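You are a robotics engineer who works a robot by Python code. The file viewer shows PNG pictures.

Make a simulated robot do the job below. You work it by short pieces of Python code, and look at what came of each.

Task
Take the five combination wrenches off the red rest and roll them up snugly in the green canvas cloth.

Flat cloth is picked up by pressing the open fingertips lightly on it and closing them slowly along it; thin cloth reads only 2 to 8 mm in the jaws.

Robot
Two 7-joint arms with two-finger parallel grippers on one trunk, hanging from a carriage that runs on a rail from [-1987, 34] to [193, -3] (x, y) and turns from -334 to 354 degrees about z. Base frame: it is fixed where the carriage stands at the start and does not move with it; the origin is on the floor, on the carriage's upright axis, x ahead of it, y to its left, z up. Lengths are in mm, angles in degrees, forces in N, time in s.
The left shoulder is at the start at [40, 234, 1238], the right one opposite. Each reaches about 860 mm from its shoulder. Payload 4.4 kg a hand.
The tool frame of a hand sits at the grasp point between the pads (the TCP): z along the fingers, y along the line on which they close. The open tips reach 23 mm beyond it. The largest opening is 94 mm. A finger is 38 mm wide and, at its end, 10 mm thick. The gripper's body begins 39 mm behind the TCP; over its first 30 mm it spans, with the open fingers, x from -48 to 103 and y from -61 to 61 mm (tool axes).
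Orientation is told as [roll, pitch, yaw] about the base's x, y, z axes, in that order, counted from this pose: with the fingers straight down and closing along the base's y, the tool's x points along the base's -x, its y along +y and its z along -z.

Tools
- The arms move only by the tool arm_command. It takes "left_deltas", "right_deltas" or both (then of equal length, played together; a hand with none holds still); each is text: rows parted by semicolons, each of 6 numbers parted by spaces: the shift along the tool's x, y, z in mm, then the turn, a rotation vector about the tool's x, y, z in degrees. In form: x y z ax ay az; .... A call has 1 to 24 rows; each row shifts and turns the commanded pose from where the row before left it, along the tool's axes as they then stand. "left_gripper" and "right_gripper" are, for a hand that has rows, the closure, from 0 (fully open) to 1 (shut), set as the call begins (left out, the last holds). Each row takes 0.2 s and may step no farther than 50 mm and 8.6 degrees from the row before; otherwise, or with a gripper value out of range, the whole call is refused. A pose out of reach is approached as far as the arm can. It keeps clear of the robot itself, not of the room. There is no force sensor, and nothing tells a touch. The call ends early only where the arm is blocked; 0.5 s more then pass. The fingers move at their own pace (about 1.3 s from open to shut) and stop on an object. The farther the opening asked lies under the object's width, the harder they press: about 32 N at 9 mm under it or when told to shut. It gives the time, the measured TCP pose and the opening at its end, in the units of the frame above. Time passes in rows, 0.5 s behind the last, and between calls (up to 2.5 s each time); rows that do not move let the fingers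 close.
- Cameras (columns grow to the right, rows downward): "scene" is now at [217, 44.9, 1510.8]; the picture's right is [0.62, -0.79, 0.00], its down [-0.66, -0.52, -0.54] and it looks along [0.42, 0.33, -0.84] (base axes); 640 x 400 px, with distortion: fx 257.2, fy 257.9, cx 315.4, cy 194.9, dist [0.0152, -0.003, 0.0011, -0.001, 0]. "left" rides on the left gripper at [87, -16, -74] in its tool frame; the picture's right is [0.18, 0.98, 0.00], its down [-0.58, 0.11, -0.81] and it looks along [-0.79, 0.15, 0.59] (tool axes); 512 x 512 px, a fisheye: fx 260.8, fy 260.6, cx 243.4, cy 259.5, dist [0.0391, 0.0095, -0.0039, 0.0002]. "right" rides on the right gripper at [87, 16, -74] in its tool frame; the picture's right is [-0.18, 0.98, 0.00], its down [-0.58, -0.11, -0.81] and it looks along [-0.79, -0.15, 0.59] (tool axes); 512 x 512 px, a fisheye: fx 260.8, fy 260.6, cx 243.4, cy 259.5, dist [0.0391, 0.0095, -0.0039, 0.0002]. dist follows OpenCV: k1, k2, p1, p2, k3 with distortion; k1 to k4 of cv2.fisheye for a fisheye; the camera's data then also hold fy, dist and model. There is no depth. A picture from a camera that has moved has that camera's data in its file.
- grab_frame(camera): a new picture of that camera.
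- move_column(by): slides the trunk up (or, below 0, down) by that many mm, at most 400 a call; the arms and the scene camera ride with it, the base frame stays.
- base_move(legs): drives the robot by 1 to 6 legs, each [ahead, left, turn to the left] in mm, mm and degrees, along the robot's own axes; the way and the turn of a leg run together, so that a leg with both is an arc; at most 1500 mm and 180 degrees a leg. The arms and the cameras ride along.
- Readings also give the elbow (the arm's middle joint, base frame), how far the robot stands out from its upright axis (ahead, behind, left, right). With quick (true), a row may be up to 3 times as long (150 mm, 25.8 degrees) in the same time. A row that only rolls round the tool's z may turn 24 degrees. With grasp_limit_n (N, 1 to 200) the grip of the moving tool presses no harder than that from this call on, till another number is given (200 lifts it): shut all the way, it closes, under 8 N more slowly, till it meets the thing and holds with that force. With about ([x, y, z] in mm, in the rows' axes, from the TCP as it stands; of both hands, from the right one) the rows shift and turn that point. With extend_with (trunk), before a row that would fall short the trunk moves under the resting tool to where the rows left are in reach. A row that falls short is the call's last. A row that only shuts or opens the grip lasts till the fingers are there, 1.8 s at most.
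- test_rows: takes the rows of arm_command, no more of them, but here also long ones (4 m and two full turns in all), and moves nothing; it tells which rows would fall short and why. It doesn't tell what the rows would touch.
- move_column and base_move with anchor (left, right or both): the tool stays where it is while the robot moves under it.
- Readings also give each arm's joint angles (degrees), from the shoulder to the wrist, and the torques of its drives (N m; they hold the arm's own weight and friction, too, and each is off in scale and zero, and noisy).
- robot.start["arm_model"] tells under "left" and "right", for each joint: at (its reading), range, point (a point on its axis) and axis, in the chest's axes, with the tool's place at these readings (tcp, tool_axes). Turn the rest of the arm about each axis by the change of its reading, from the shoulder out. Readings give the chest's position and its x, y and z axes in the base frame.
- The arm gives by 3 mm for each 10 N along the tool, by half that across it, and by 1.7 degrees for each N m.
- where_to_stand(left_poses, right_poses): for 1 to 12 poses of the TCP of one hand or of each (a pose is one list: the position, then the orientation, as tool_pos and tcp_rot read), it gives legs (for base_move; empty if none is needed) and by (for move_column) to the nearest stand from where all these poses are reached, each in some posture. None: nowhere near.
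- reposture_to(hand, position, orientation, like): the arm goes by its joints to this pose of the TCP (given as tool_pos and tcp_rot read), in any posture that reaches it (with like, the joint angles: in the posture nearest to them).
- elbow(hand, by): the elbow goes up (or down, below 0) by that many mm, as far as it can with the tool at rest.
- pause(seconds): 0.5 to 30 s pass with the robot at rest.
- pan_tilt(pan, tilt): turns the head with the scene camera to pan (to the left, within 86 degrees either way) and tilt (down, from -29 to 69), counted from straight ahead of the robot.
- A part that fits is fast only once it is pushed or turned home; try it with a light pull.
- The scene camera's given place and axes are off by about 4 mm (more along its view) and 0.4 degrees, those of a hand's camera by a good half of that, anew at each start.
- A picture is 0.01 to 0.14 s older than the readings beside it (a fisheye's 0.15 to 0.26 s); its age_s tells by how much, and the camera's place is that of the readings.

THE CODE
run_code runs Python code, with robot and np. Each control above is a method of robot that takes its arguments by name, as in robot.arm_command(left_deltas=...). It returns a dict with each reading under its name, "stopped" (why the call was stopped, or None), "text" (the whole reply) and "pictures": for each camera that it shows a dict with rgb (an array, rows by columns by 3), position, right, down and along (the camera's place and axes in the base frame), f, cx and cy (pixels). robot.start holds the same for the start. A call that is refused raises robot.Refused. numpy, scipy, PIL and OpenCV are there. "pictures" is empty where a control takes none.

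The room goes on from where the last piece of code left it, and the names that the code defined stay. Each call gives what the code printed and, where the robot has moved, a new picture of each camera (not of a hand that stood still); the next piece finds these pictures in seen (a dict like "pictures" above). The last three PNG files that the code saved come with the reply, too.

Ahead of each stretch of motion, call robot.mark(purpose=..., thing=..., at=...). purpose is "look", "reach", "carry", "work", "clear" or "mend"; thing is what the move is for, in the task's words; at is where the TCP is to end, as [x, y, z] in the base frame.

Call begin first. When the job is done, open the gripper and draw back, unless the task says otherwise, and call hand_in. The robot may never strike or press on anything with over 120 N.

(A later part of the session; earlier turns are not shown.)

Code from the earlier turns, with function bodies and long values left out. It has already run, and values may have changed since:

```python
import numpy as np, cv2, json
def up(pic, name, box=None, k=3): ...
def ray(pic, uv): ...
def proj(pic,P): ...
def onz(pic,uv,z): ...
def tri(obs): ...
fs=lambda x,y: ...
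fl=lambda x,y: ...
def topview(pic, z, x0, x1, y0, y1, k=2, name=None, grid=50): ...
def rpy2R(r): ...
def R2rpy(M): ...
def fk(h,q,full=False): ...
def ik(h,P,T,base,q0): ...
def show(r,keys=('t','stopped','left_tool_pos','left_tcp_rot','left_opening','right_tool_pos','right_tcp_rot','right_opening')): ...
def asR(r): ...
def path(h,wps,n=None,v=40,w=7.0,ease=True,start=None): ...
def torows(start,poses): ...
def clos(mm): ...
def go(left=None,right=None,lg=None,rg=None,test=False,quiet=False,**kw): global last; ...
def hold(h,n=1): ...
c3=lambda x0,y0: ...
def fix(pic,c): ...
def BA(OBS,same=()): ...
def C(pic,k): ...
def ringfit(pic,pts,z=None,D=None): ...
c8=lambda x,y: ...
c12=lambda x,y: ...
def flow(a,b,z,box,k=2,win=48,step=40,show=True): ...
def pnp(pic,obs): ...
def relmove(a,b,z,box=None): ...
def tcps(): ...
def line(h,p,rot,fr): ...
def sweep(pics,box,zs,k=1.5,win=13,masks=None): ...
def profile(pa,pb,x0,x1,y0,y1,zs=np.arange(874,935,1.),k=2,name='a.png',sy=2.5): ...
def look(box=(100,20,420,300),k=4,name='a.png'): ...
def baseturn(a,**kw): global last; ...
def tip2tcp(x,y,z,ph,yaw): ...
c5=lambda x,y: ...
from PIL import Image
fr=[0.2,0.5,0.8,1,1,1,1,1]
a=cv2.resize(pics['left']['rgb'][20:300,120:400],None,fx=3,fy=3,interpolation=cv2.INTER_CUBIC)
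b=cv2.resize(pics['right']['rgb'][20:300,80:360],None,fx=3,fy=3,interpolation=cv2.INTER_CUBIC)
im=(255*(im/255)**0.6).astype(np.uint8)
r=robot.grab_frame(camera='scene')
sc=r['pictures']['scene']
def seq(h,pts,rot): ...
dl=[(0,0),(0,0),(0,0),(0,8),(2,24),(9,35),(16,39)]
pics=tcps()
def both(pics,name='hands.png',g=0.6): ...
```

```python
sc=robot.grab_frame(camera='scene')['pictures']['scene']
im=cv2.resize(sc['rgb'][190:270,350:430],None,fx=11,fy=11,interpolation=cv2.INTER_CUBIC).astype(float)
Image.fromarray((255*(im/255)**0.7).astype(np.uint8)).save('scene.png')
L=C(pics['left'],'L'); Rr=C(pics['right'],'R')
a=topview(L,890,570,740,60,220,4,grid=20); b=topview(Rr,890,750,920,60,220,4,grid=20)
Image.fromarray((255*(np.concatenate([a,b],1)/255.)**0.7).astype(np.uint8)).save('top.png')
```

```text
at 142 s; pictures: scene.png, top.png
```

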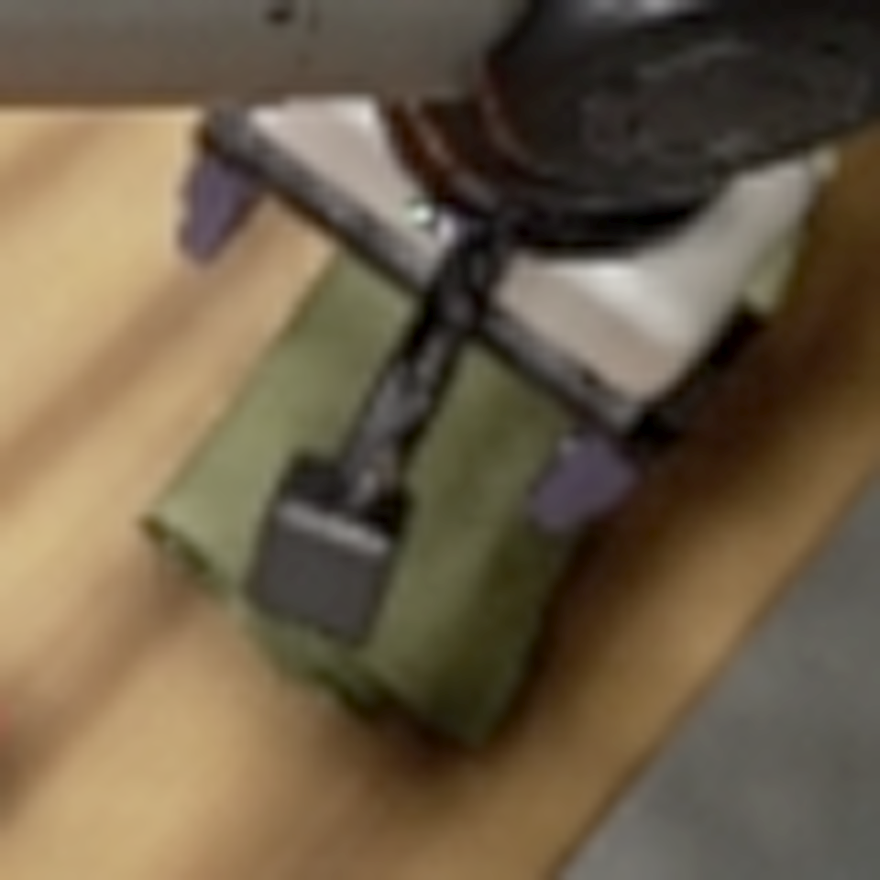

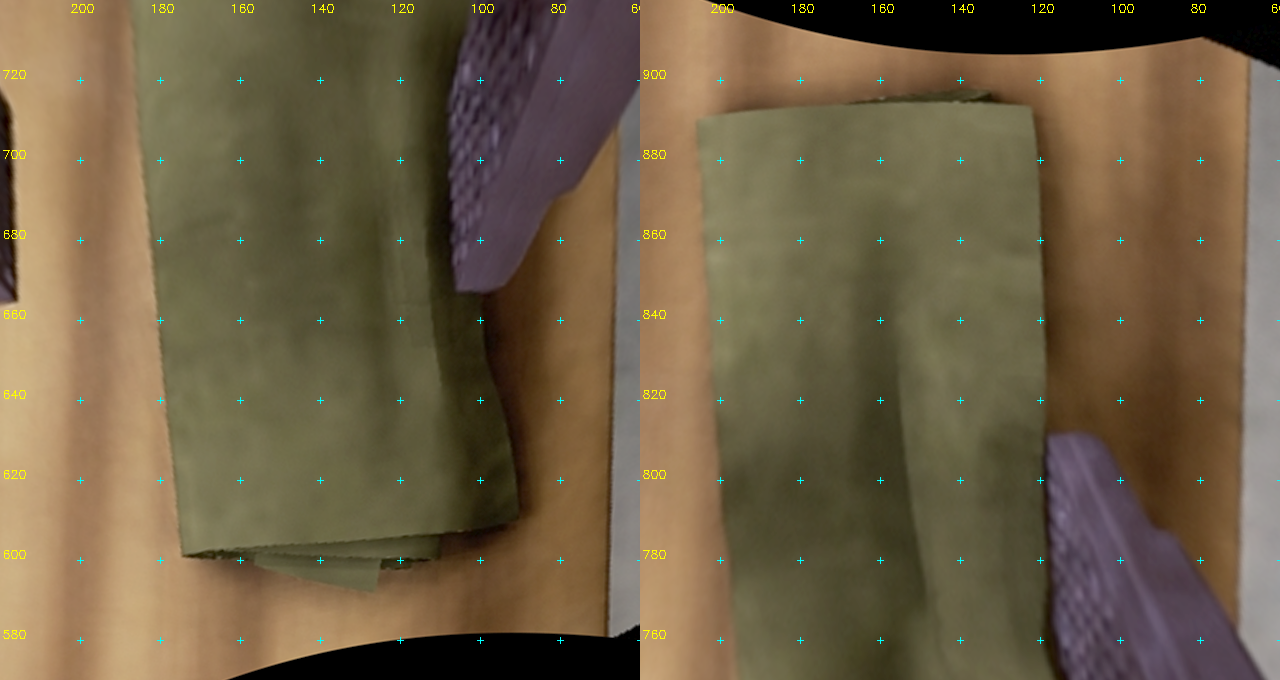

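```python
robot.mark(purpose='mend',thing='free end of the green canvas cloth',at=[664,150,960])
dl=[(-7,0),(-16,1),(-20,5),(-17,11),(-9,14.5)]
go(seq('left',[[664,159+a,945.5+b] for a,b in dl],[0,0,2]),seq('right',[[816,166+a,945.5+b] for a,b in dl],[0,0,183]))
pics=tcps(); both(pics)
def tops(pics,z=890,y0=60,y1=220):
    L=C(pics['left'],'L'); Rr=C(pics['right'],'R')
    a=topview(L,z,570,740,y0,y1,4,grid=20); b=topview(Rr,z,750,920,y0,y1,4,grid=20)
    Image.fromarray((255*(np.concatenate([a,b],1)/255.)**0.7).astype(np.uint8)).save('top.png')
tops(pics)
```

```text
t 143.2 n 5 left pos [664.8, 149.5, 961.4] rot [0.2, -0.2, 1.8] open 83.7 err [ 0.8 -0.5  1.4] q [69.0, -1.0, -81.0, 79.0, 67.0, -94.0, 48.0] tq [20.96, -3.92, 7.86, 1.77, -0.05, -0.17, 0.16]
t 143.2 n 5 right pos [815.7, 159.5, 962.3] rot [0.0, 0.1, -177.0] open 84.5 err [-0.3  2.5  2.3] q [76.0, 29.0, -86.0, 73.0, 79.0, -84.0, -108.0] tq [25.6, 2.39, 9.17, 1.63, 0.03, 0.05, 0.22]
left cam TCP [663.3 150.1 961. ] cmd [664. 150. 960.]
right cam TCP [816.4 160.  963. ] cmd [816. 157. 960.]
at 143 s; pictures: scene, right, left, hands.png, top.png
```

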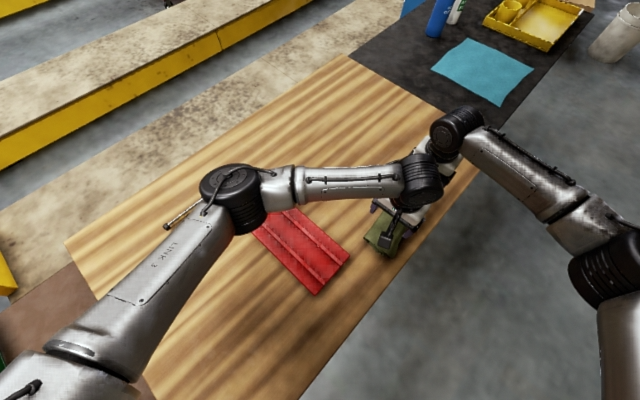

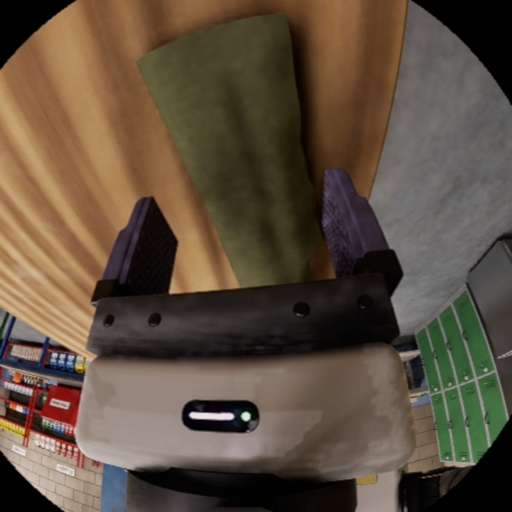

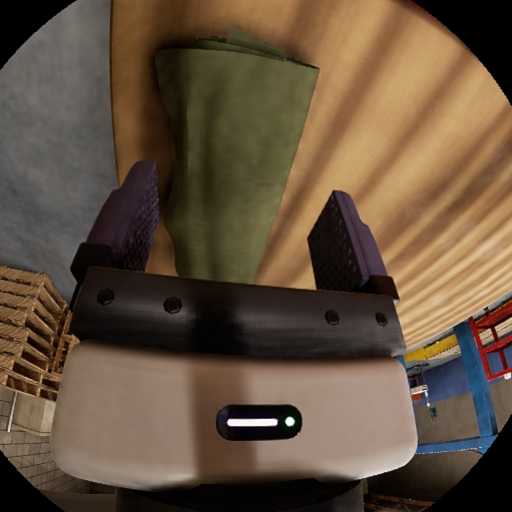

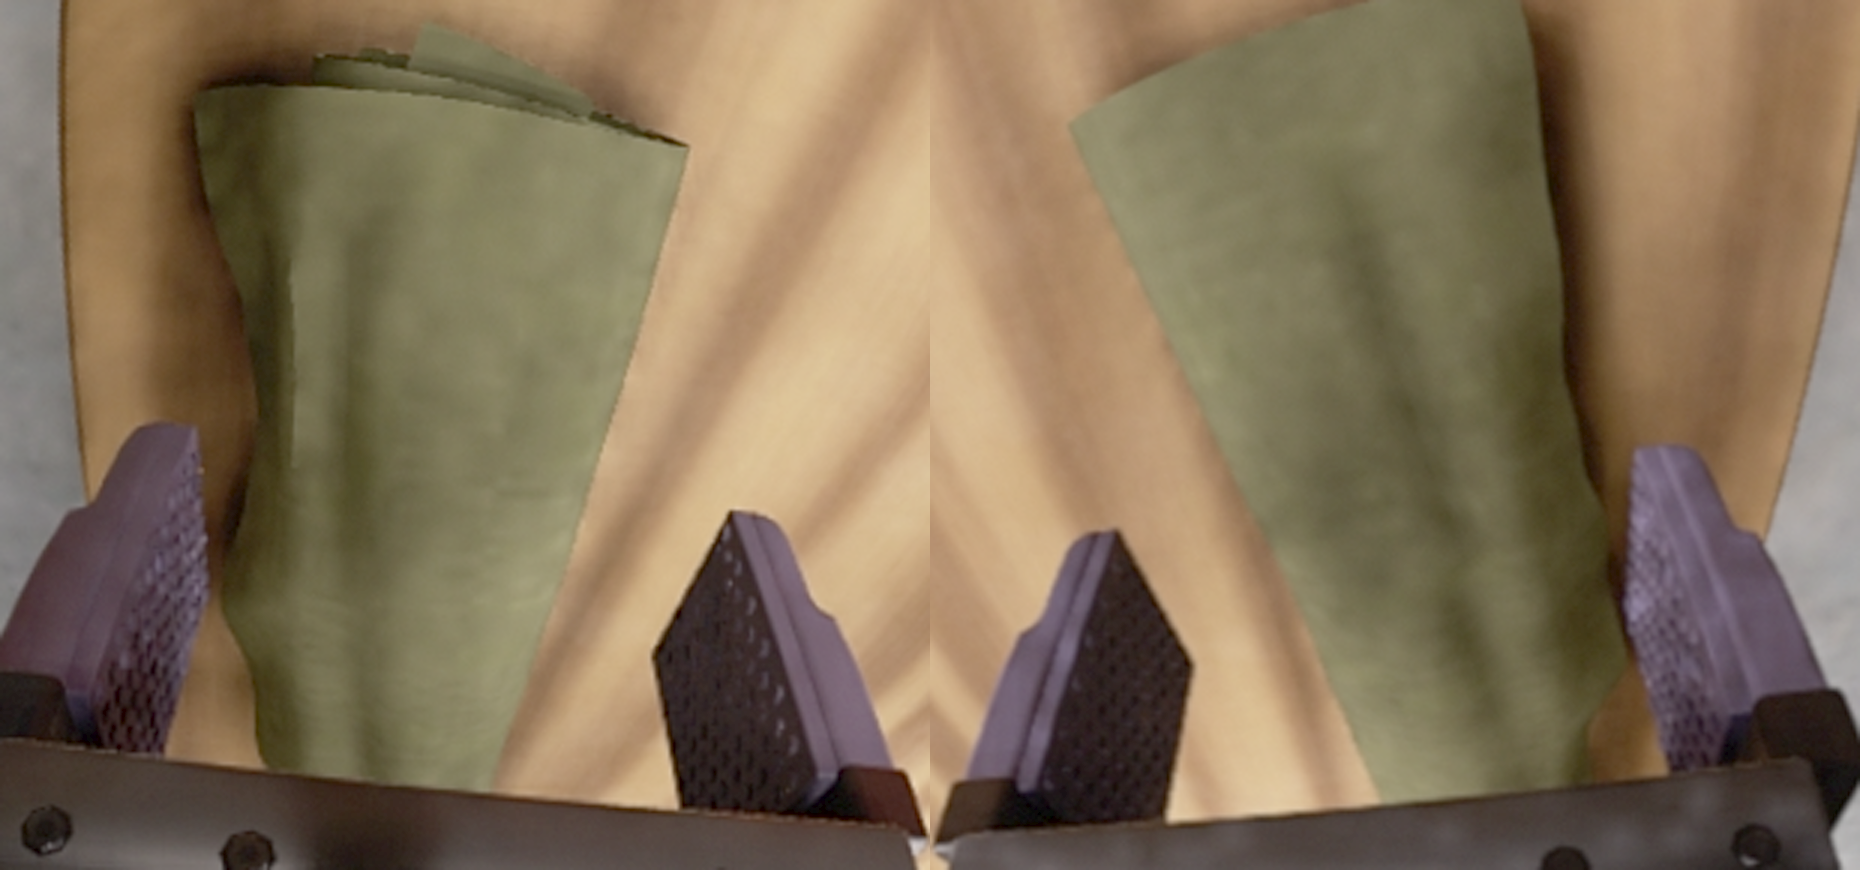

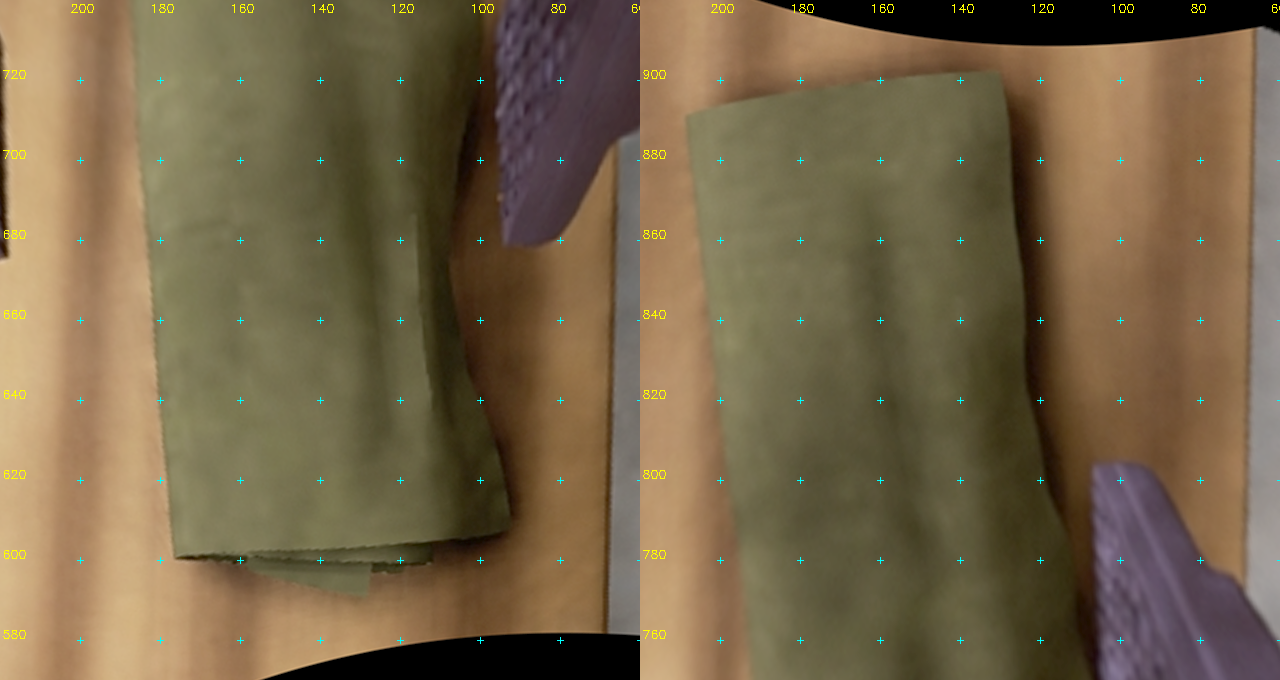

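```python
robot.mark(purpose='reach',thing='outer turn of the green canvas cloth',at=[664,199,926])
pl=path('left',[([664,190,950],[0,0,2]),([664,199,926],[0,0,2])],n=6)
pr=path('right',[([816,196,950],[0,0,183]),([816,205,926],[0,0,183])],n=6)
go(pl,pr)
pics=tcps(); both(pics)
```

```text
t 144.9 n 6 left pos [664.4, 198.5, 925.8] rot [0.0, -0.2, 1.7] open 83.6 err [ 0.4 -0.5 -0.2] q [66.0, 4.0, -82.0, 78.0, 66.0, -91.0, 43.0] tq [19.99, -2.83, 7.54, 1.89, -0.15, -0.09, 0.17]
t 144.9 n 6 right pos [817.7, 206.9, 927.7] rot [0.0, 0.2, -177.0] open 84.5 err [1.7 1.9 1.7] q [74.0, 20.0, -86.0, 61.0, 78.0, -82.0, -111.0] tq [25.34, 1.12, 8.02, 1.83, -0.04, 0.4, 0.14]
left cam TCP [662.6 199.4 925.6] cmd [664. 199. 926.]
right cam TCP [816.4 207.5 927. ] cmd [816. 205. 926.]
at 145 s; pictures: scene, right, left, hands.png
```

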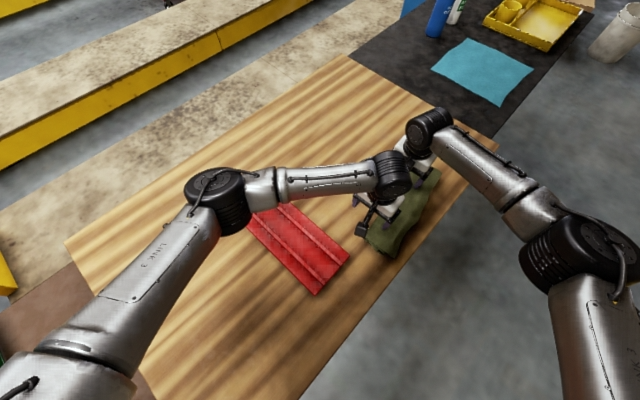

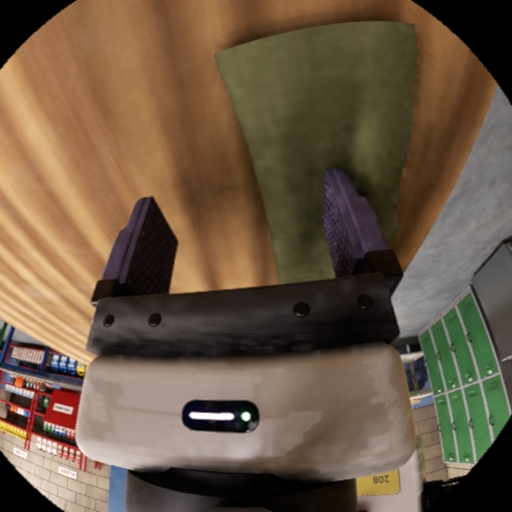

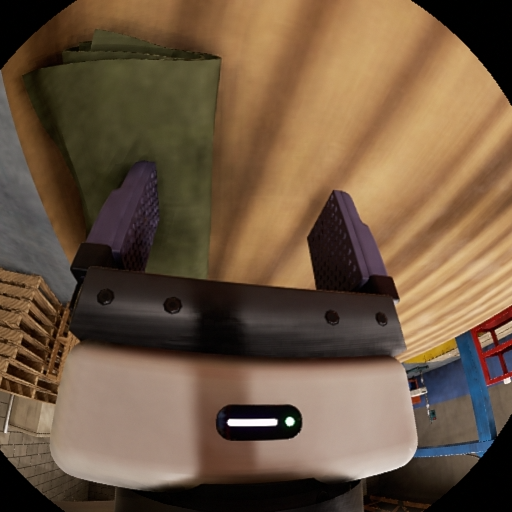

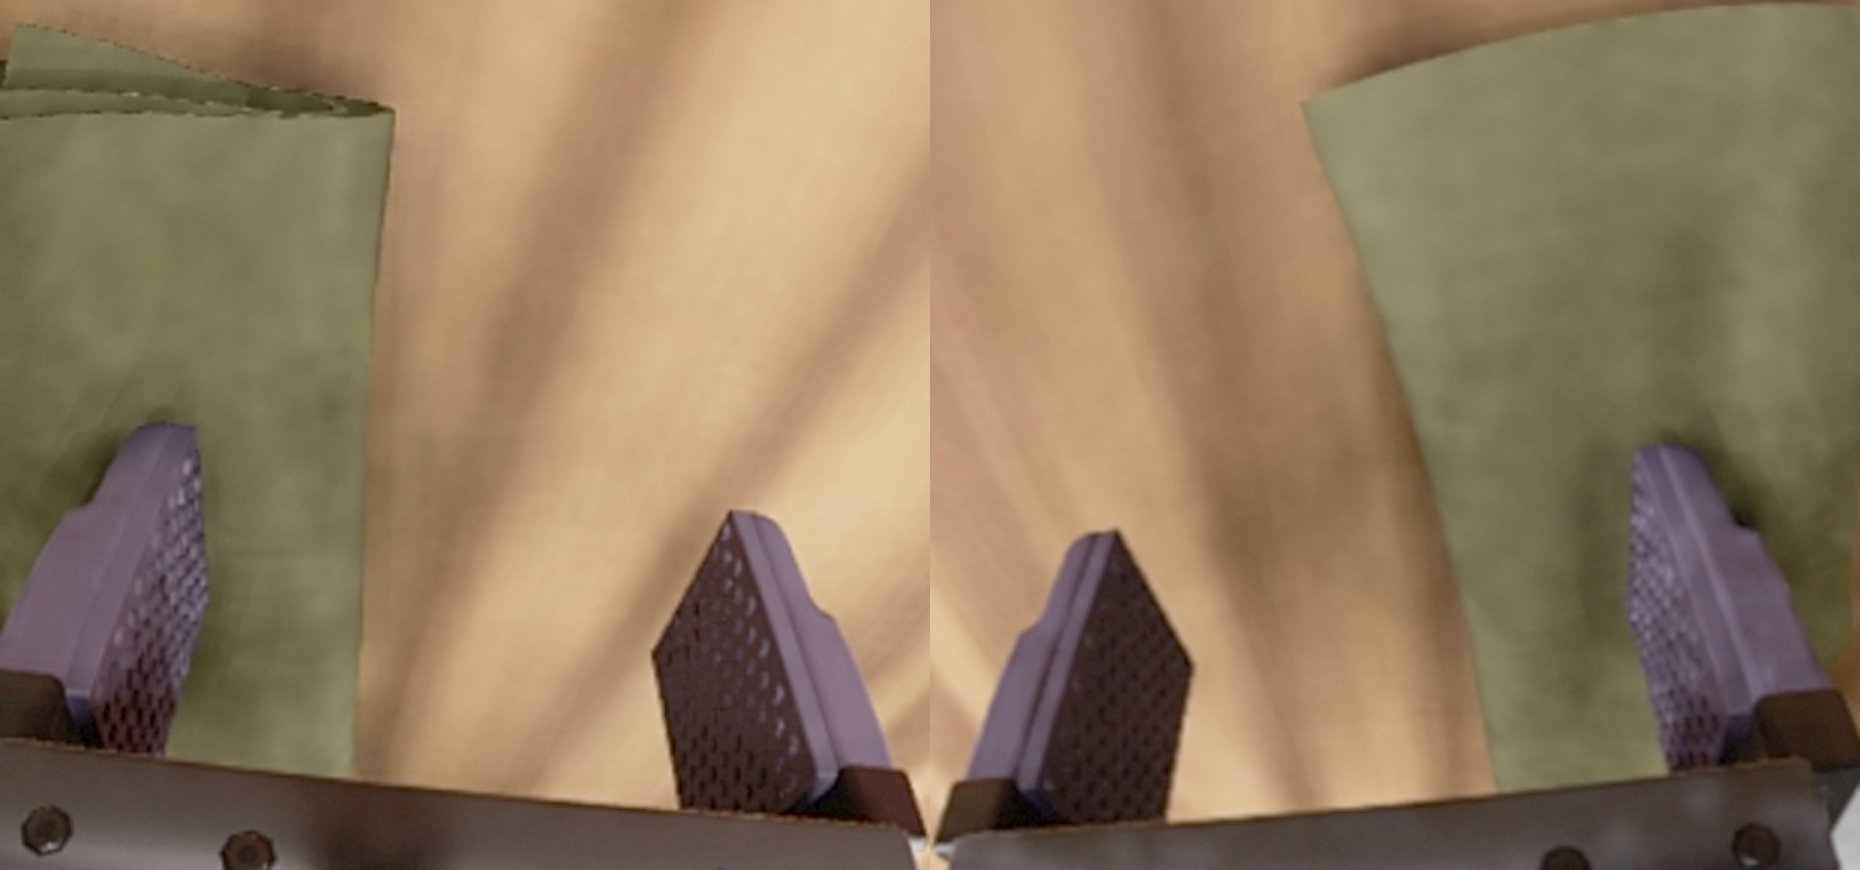

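```python
tops(pics,890,60,230); Image.open('top.png').save('top0.png')
robot.mark(purpose='work',thing='outer turn of the green canvas cloth',at=[664,177,925])
pl=seq('left',[[664,y,z] for y,z in [(197,925),(192,925),(186,925),(181,925),(177,925)]],[0,0,2])
pr=seq('right',[[816,y,z] for y,z in [(203,923),(198,922.5),(192,922.5),(187,922.5),(183,922.5)]],[0,0,183])
go(pl,pr)
pics=tcps(); tops(pics,890,60,230)
sc=robot.grab_frame(camera='scene')['pictures']['scene']
def scz(sc,box=(350,150,460,270),k=8):
    im=cv2.resize(sc['rgb'][box[1]:box[3],box[0]:box[2]],None,fx=k,fy=k,interpolation=cv2.INTER_CUBIC).astype(float)
    Image.fromarray((255*(im/255)**0.7).astype(np.uint8)).save('scene.png')
scz(sc)
```

```text
t 146.6 n 5 left pos [664.3, 176.9, 924.7] rot [0.0, -0.1, 1.9] open 83.6 err [ 0.3 -0.1 -0.3] q [67.0, 2.0, -83.0, 78.0, 66.0, -91.0, 45.0] tq [19.98, -4.05, 7.52, 2.49, 0.04, -0.17, 0.13]
t 146.6 n 5 right pos [815.1, 185.9, 924.4] rot [0.1, 0.2, -177.0] open 83.7 err [-0.9  2.9  1.9] q [74.0, 23.0, -86.0, 66.0, 77.0, -82.0, -110.0] tq [22.7, 2.25, 7.26, 0.92, 0.04, -0.01, 0.05]
left cam TCP [664.4 174.5 924.7] cmd [664. 177. 925.]
right cam TCP [815.9 185.8 925.5] cmd [816.  183.  922.5]
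at 147 s; pictures: scene, right, left, top0.png, top.png, scene.png
```

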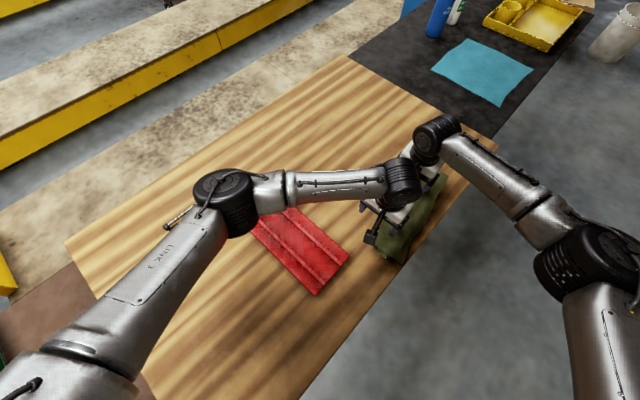

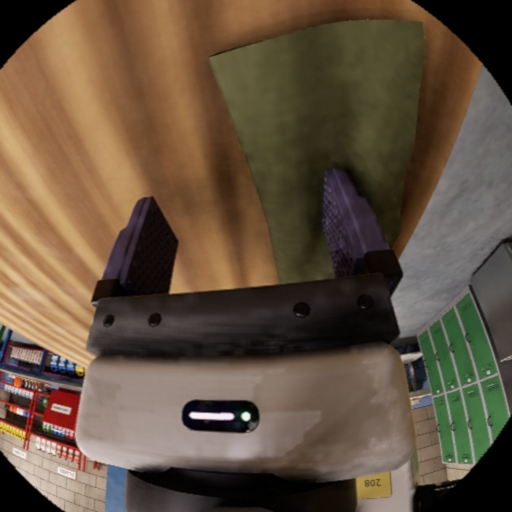

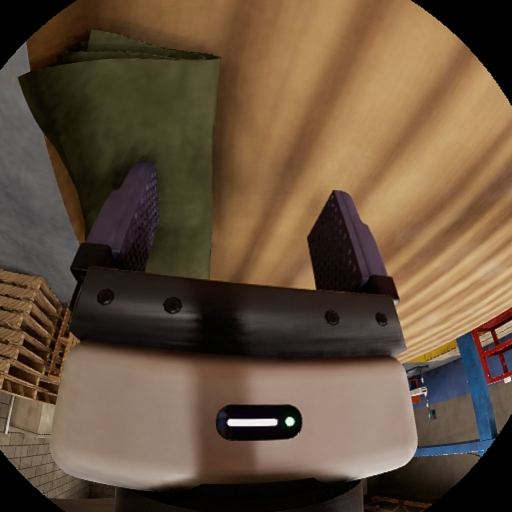

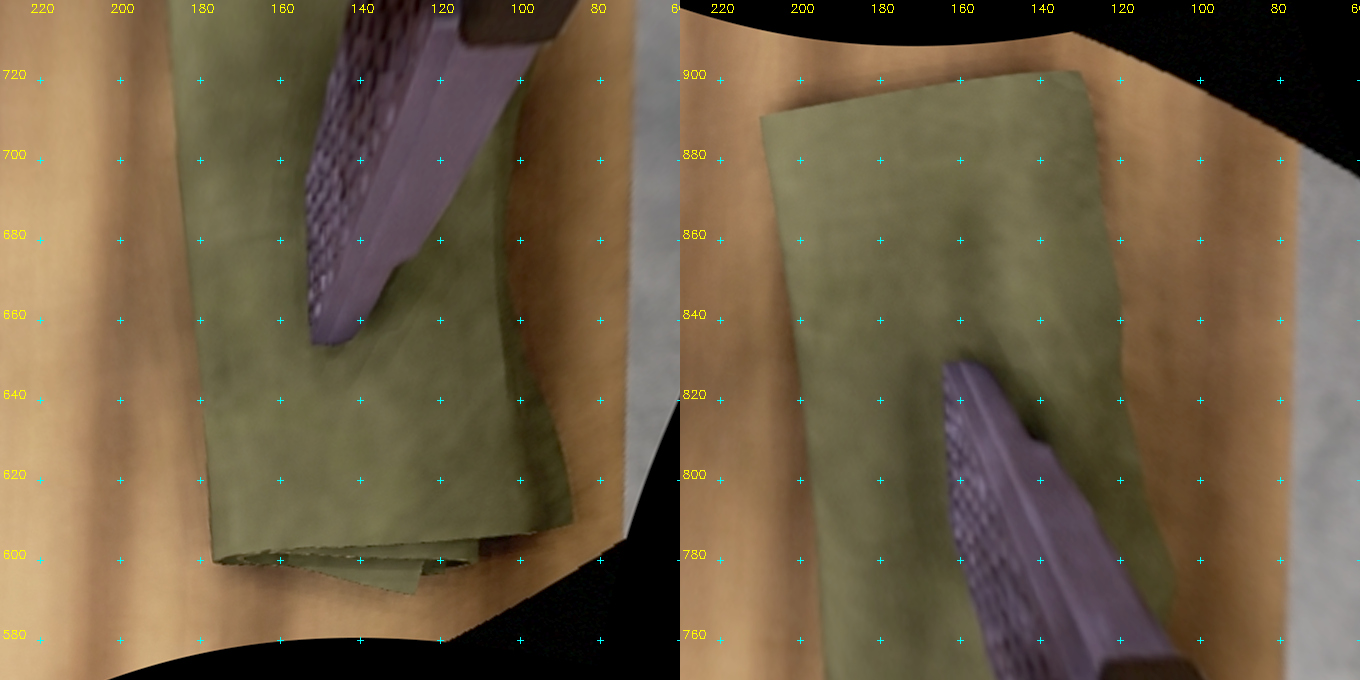

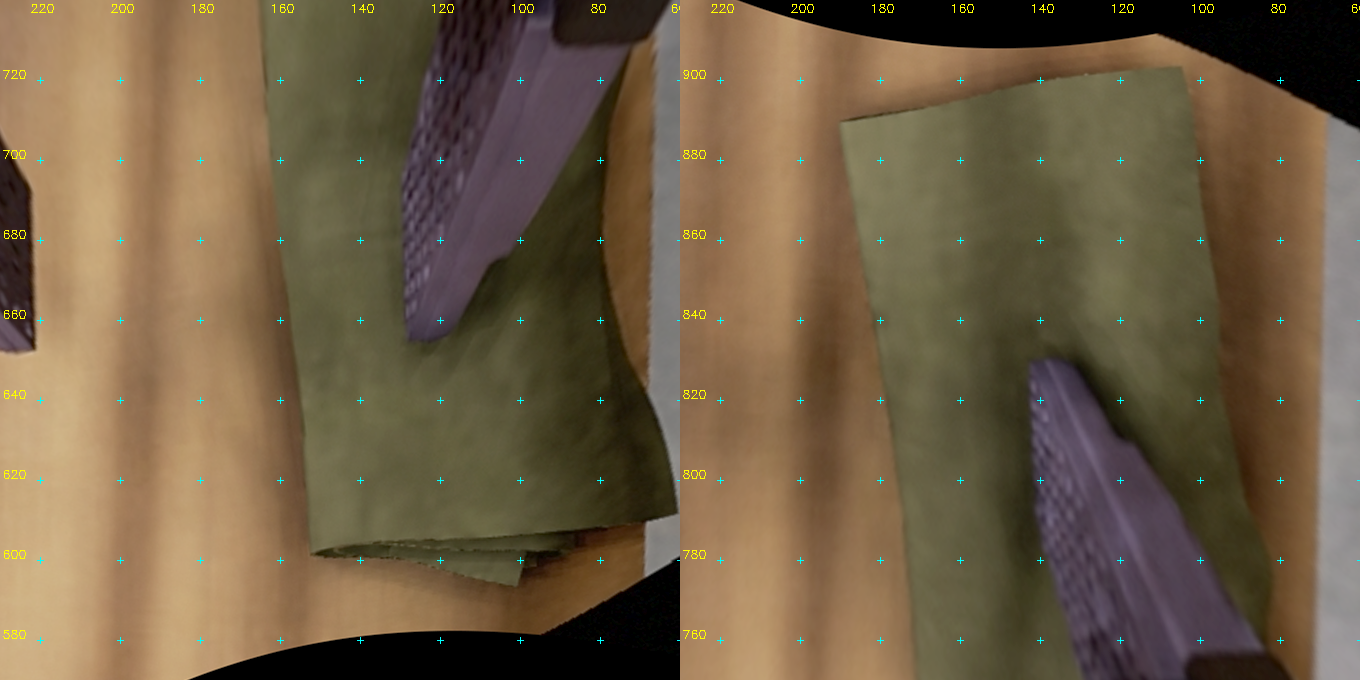

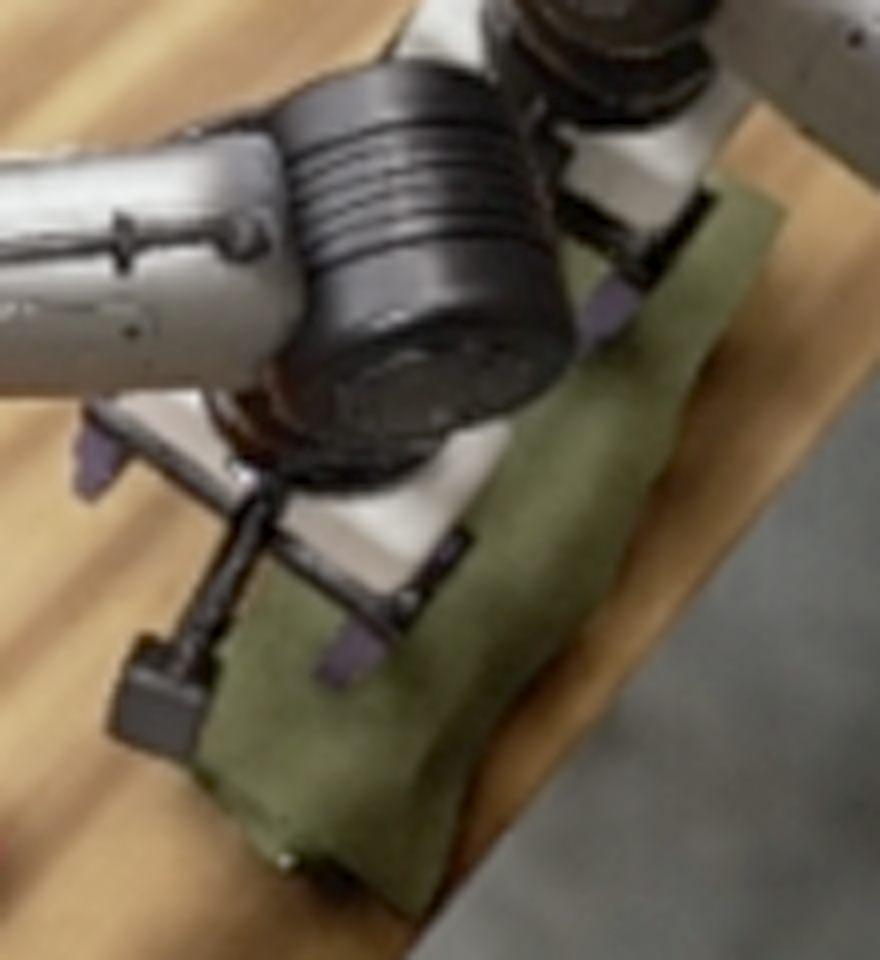

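```python
robot.mark(purpose='mend',thing='rolled green canvas cloth',at=[664,275,925])
pl=path('left',[([664,275,925],[0,0,2])],n=10)
pr=path('right',[([816,275,922.5],[0,0,183])],n=10)
go(pl,pr,test=True)
go(pl,pr)
pics=tcps(); tops(pics,890,140,310)
```

```text
10 every row is in reach
t 149.1 n 10 left pos [662.8, 273.1, 924.3] rot [0.1, 0.0, 1.9] open 83.7 err [-1.2 -1.9 -0.7] q [67.0, 11.0, -80.0, 78.0, 67.0, -90.0, 36.0] tq [22.49, -2.38, 8.25, 1.59, -0.13, -0.26, 0.18]
t 149.1 n 10 right pos [814.9, 274.6, 925.0] rot [-0.1, 0.2, -177.0] open 84.4 err [-1.1 -0.4  2.5] q [75.0, 5.0, -84.0, 39.0, 77.0, -81.0, -118.0] tq [26.99, 0.02, 6.3, 2.1, 0.0, 0.28, 0.13]
left cam TCP [662.5 273.  924.2] cmd [664. 275. 925.]
right cam TCP [815.7 276.  924.8] cmd [816.  275.  922.5]
at 149 s; pictures: scene, right, left, top.png
```

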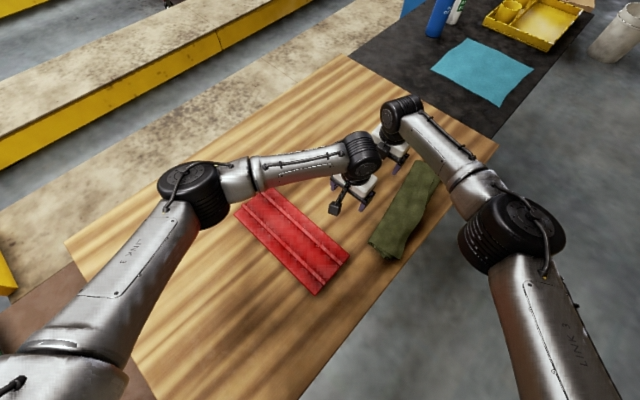

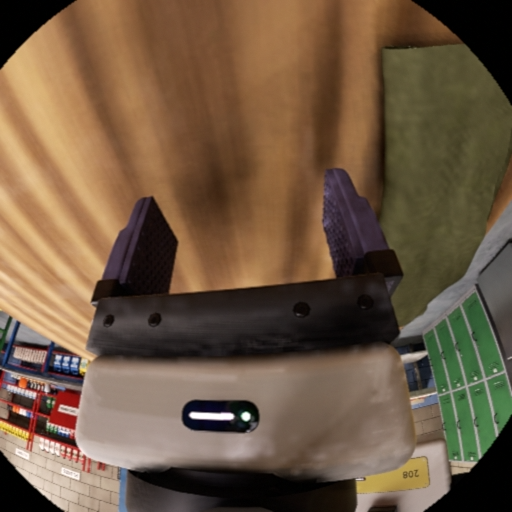

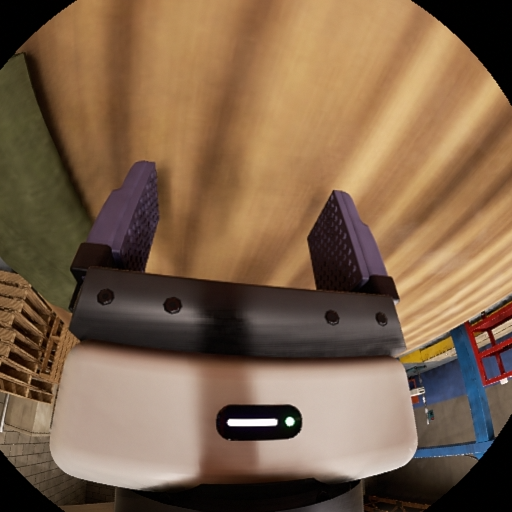

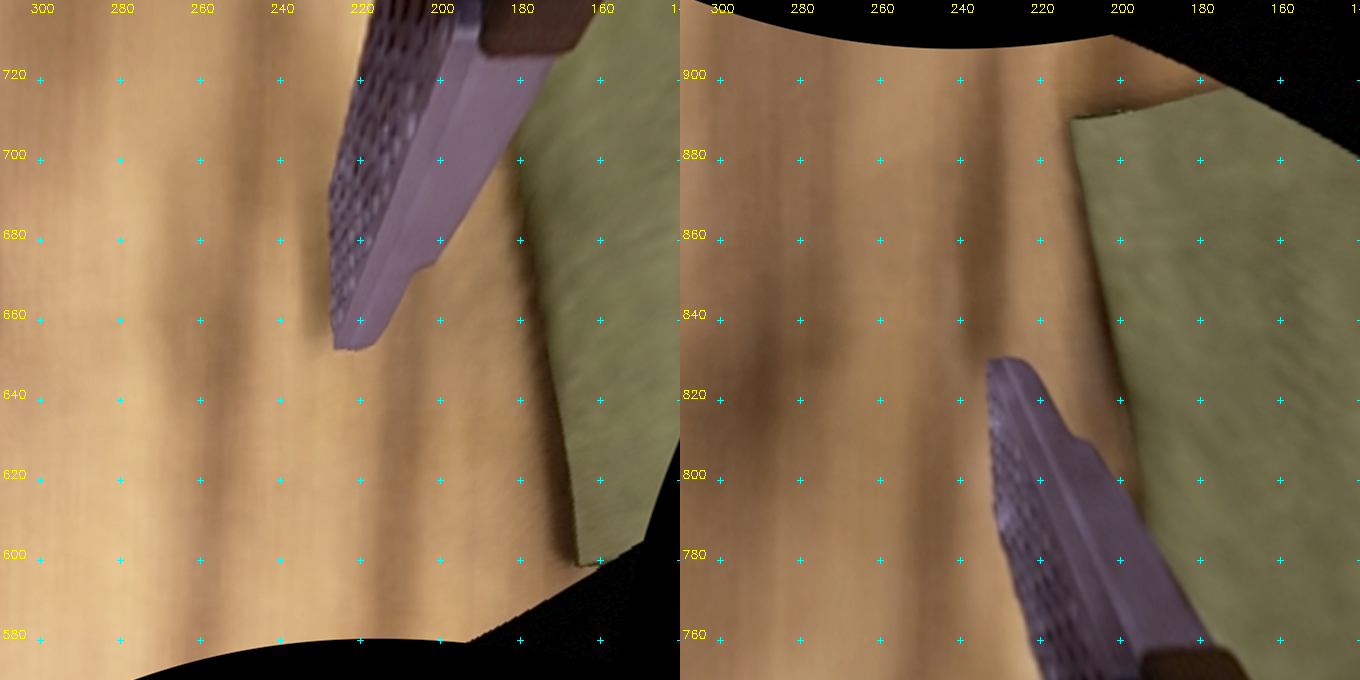

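```python
sc=robot.grab_frame(camera='scene')['pictures']['scene']
scz(sc,(350,150,460,270),8)
S=C(sc,'S')
im=topview(S,890,560,930,40,260,3,grid=20)
Image.fromarray((255*(im/255.)**0.7).astype(np.uint8)).save('top.png')
a=cv2.resize(pics['left']['rgb'][30:330,0:200],None,fx=3,fy=3,interpolation=cv2.INTER_CUBIC)
b=cv2.resize(pics['right']['rgb'][30:330,312:512],None,fx=3,fy=3,interpolation=cv2.INTER_CUBIC)
Image.fromarray((255*(np.concatenate([a,b],1)/255.)**0.6).astype(np.uint8)).save('hands.png')
```

```text
at 149 s; pictures: scene.png, top.png, hands.png
```

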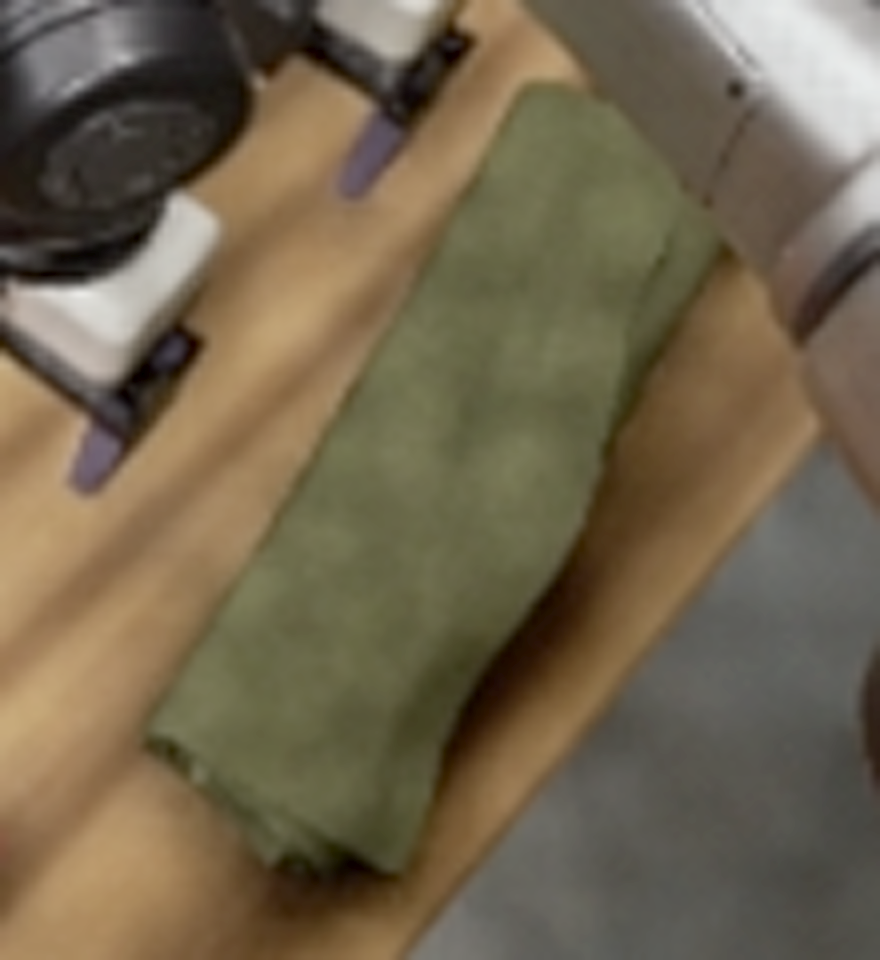

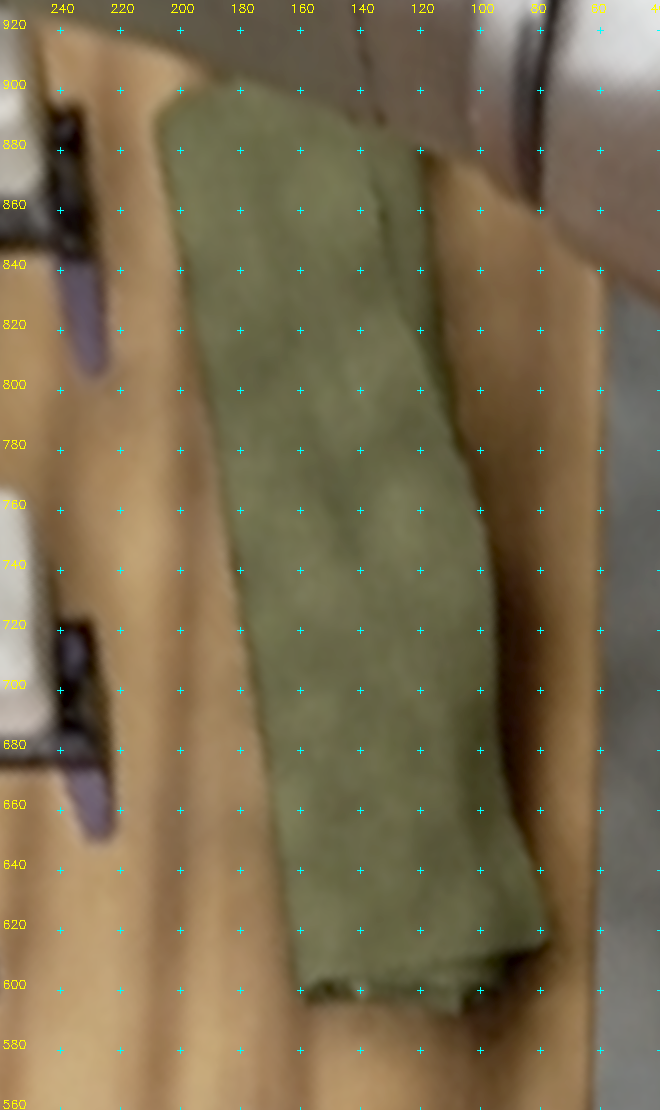

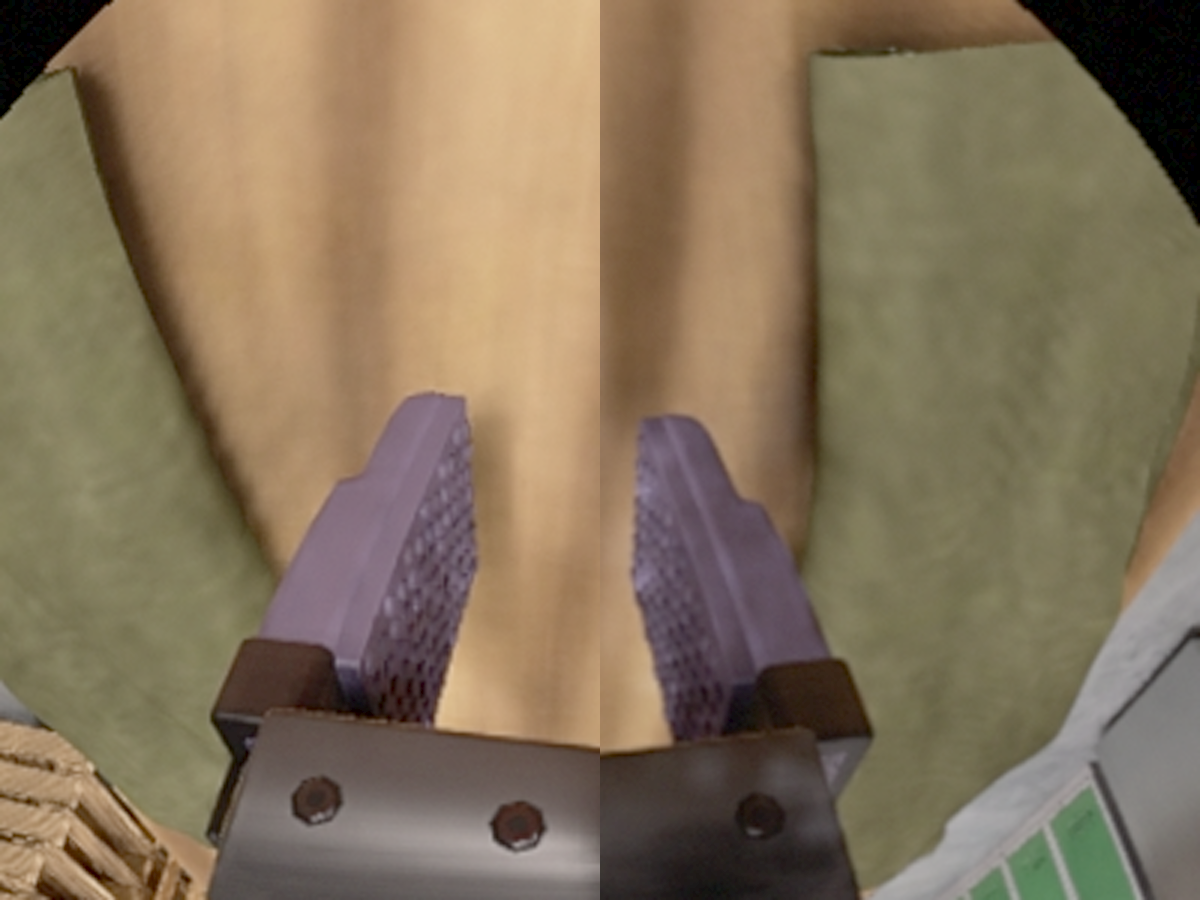

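```python
Rr=C(pics['right'],'R'); L=C(pics['left'],'L'); print(Rr['position'],L['position'],S['position'])
rows=[]
for z in (900,908,916):
    a=topview(Rr,z,680,900,70,220,2.4,grid=20); b=topview(S,z,680,900,70,220,2.4,grid=20)
    rows.append(np.concatenate([a,b],0))
Image.fromarray((255*(np.concatenate(rows,1)/255.)**0.7).astype(np.uint8)).save('top.png')
# finger's outline in the tool frame, from the left camera
```

```text
[906.73148739 264.61248765 999.71271271] [577.9222018  254.97164794 997.41413686] [ 366.4926595   119.8104133  1512.48547839]
at 149 s; pictures: top.png
```

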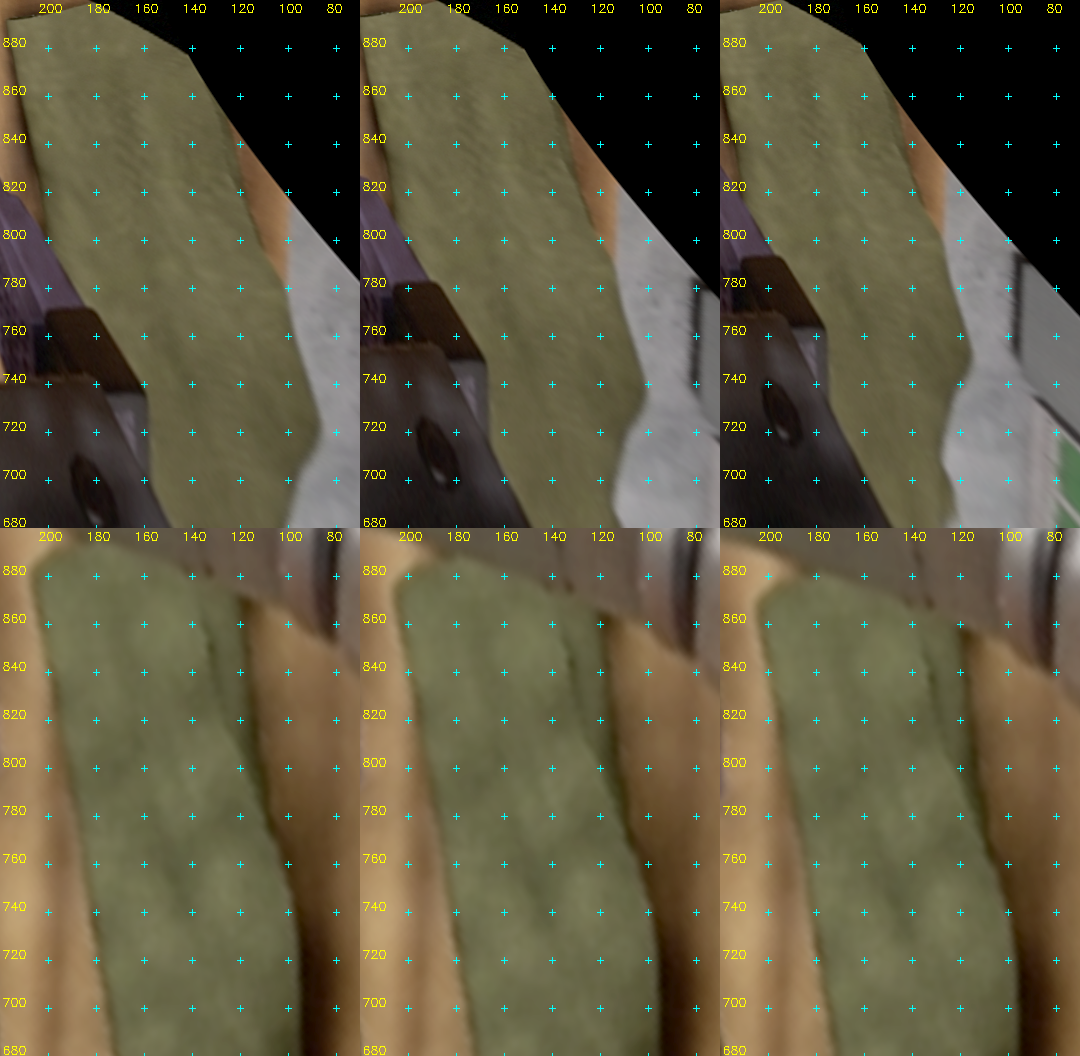

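```python
robot.mark(purpose='work',thing='outer turn of the green canvas cloth',at=[664,187,934])
# outer tip corner (y,z) -> TCP
lp=[(212,898),(198,889),(184,883),(175,882.6),(167,883.5),(161,888),(157,895),(153,902),(148,907),(141,910),(135,911)]
rp=[(221,897),(213,888),(206,882.6),(197,882.2),(188,883),(178,888),(170,895),(164,902),(158,906.5),(150,909.5),(143,910.5)]
yl=[2.5,3.5,4.5]+[5]*8
pl=[(np.array([664-52*np.sin(np.radians(w))+2,y+52,z+23.]),rpy2R([0,0,w])) for (y,z),w in zip(lp,yl)]
pr=[(np.array([816-52*np.sin(np.radians(w))+2,y+52,z+23.]),rpy2R([0,0,181+w])) for (y,z),w in zip(rp,yl)]
go(pl,pr,test=True)
go(pl,pr)
pics=tcps(); tops(pics,895,60,230)
sc=robot.grab_frame(camera='scene')['pictures']['scene']; scz(sc)
```

```text
11 every row is in reach
t 151.9 n 11 left pos [661.3, 186.7, 932.6] rot [0.0, -0.2, 5.0] open 83.7 err [-0.2 -0.3 -1.4] q [67.0, 3.0, -81.0, 79.0, 66.0, -92.0, 48.0] tq [21.37, -2.86, 7.99, 2.54, -0.07, -0.13, 0.18]
t 151.9 n 11 right pos [815.8, 197.6, 934.7] rot [0.0, 0.2, -174.4] open 84.4 err [2.3 2.6 1.2] q [75.0, 22.0, -87.0, 64.0, 78.0, -82.0, -112.0] tq [25.94, 1.1, 9.18, 1.45, 0.12, 0.02, 0.02]
left cam TCP [660.7 186.5 933.7] cmd [661.5 187.  934. ]
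right cam TCP [815.  196.4 934.8] cmd [813.5 195.  933.5]
at 152 s; pictures: scene, right, left, top.png, scene.png
```

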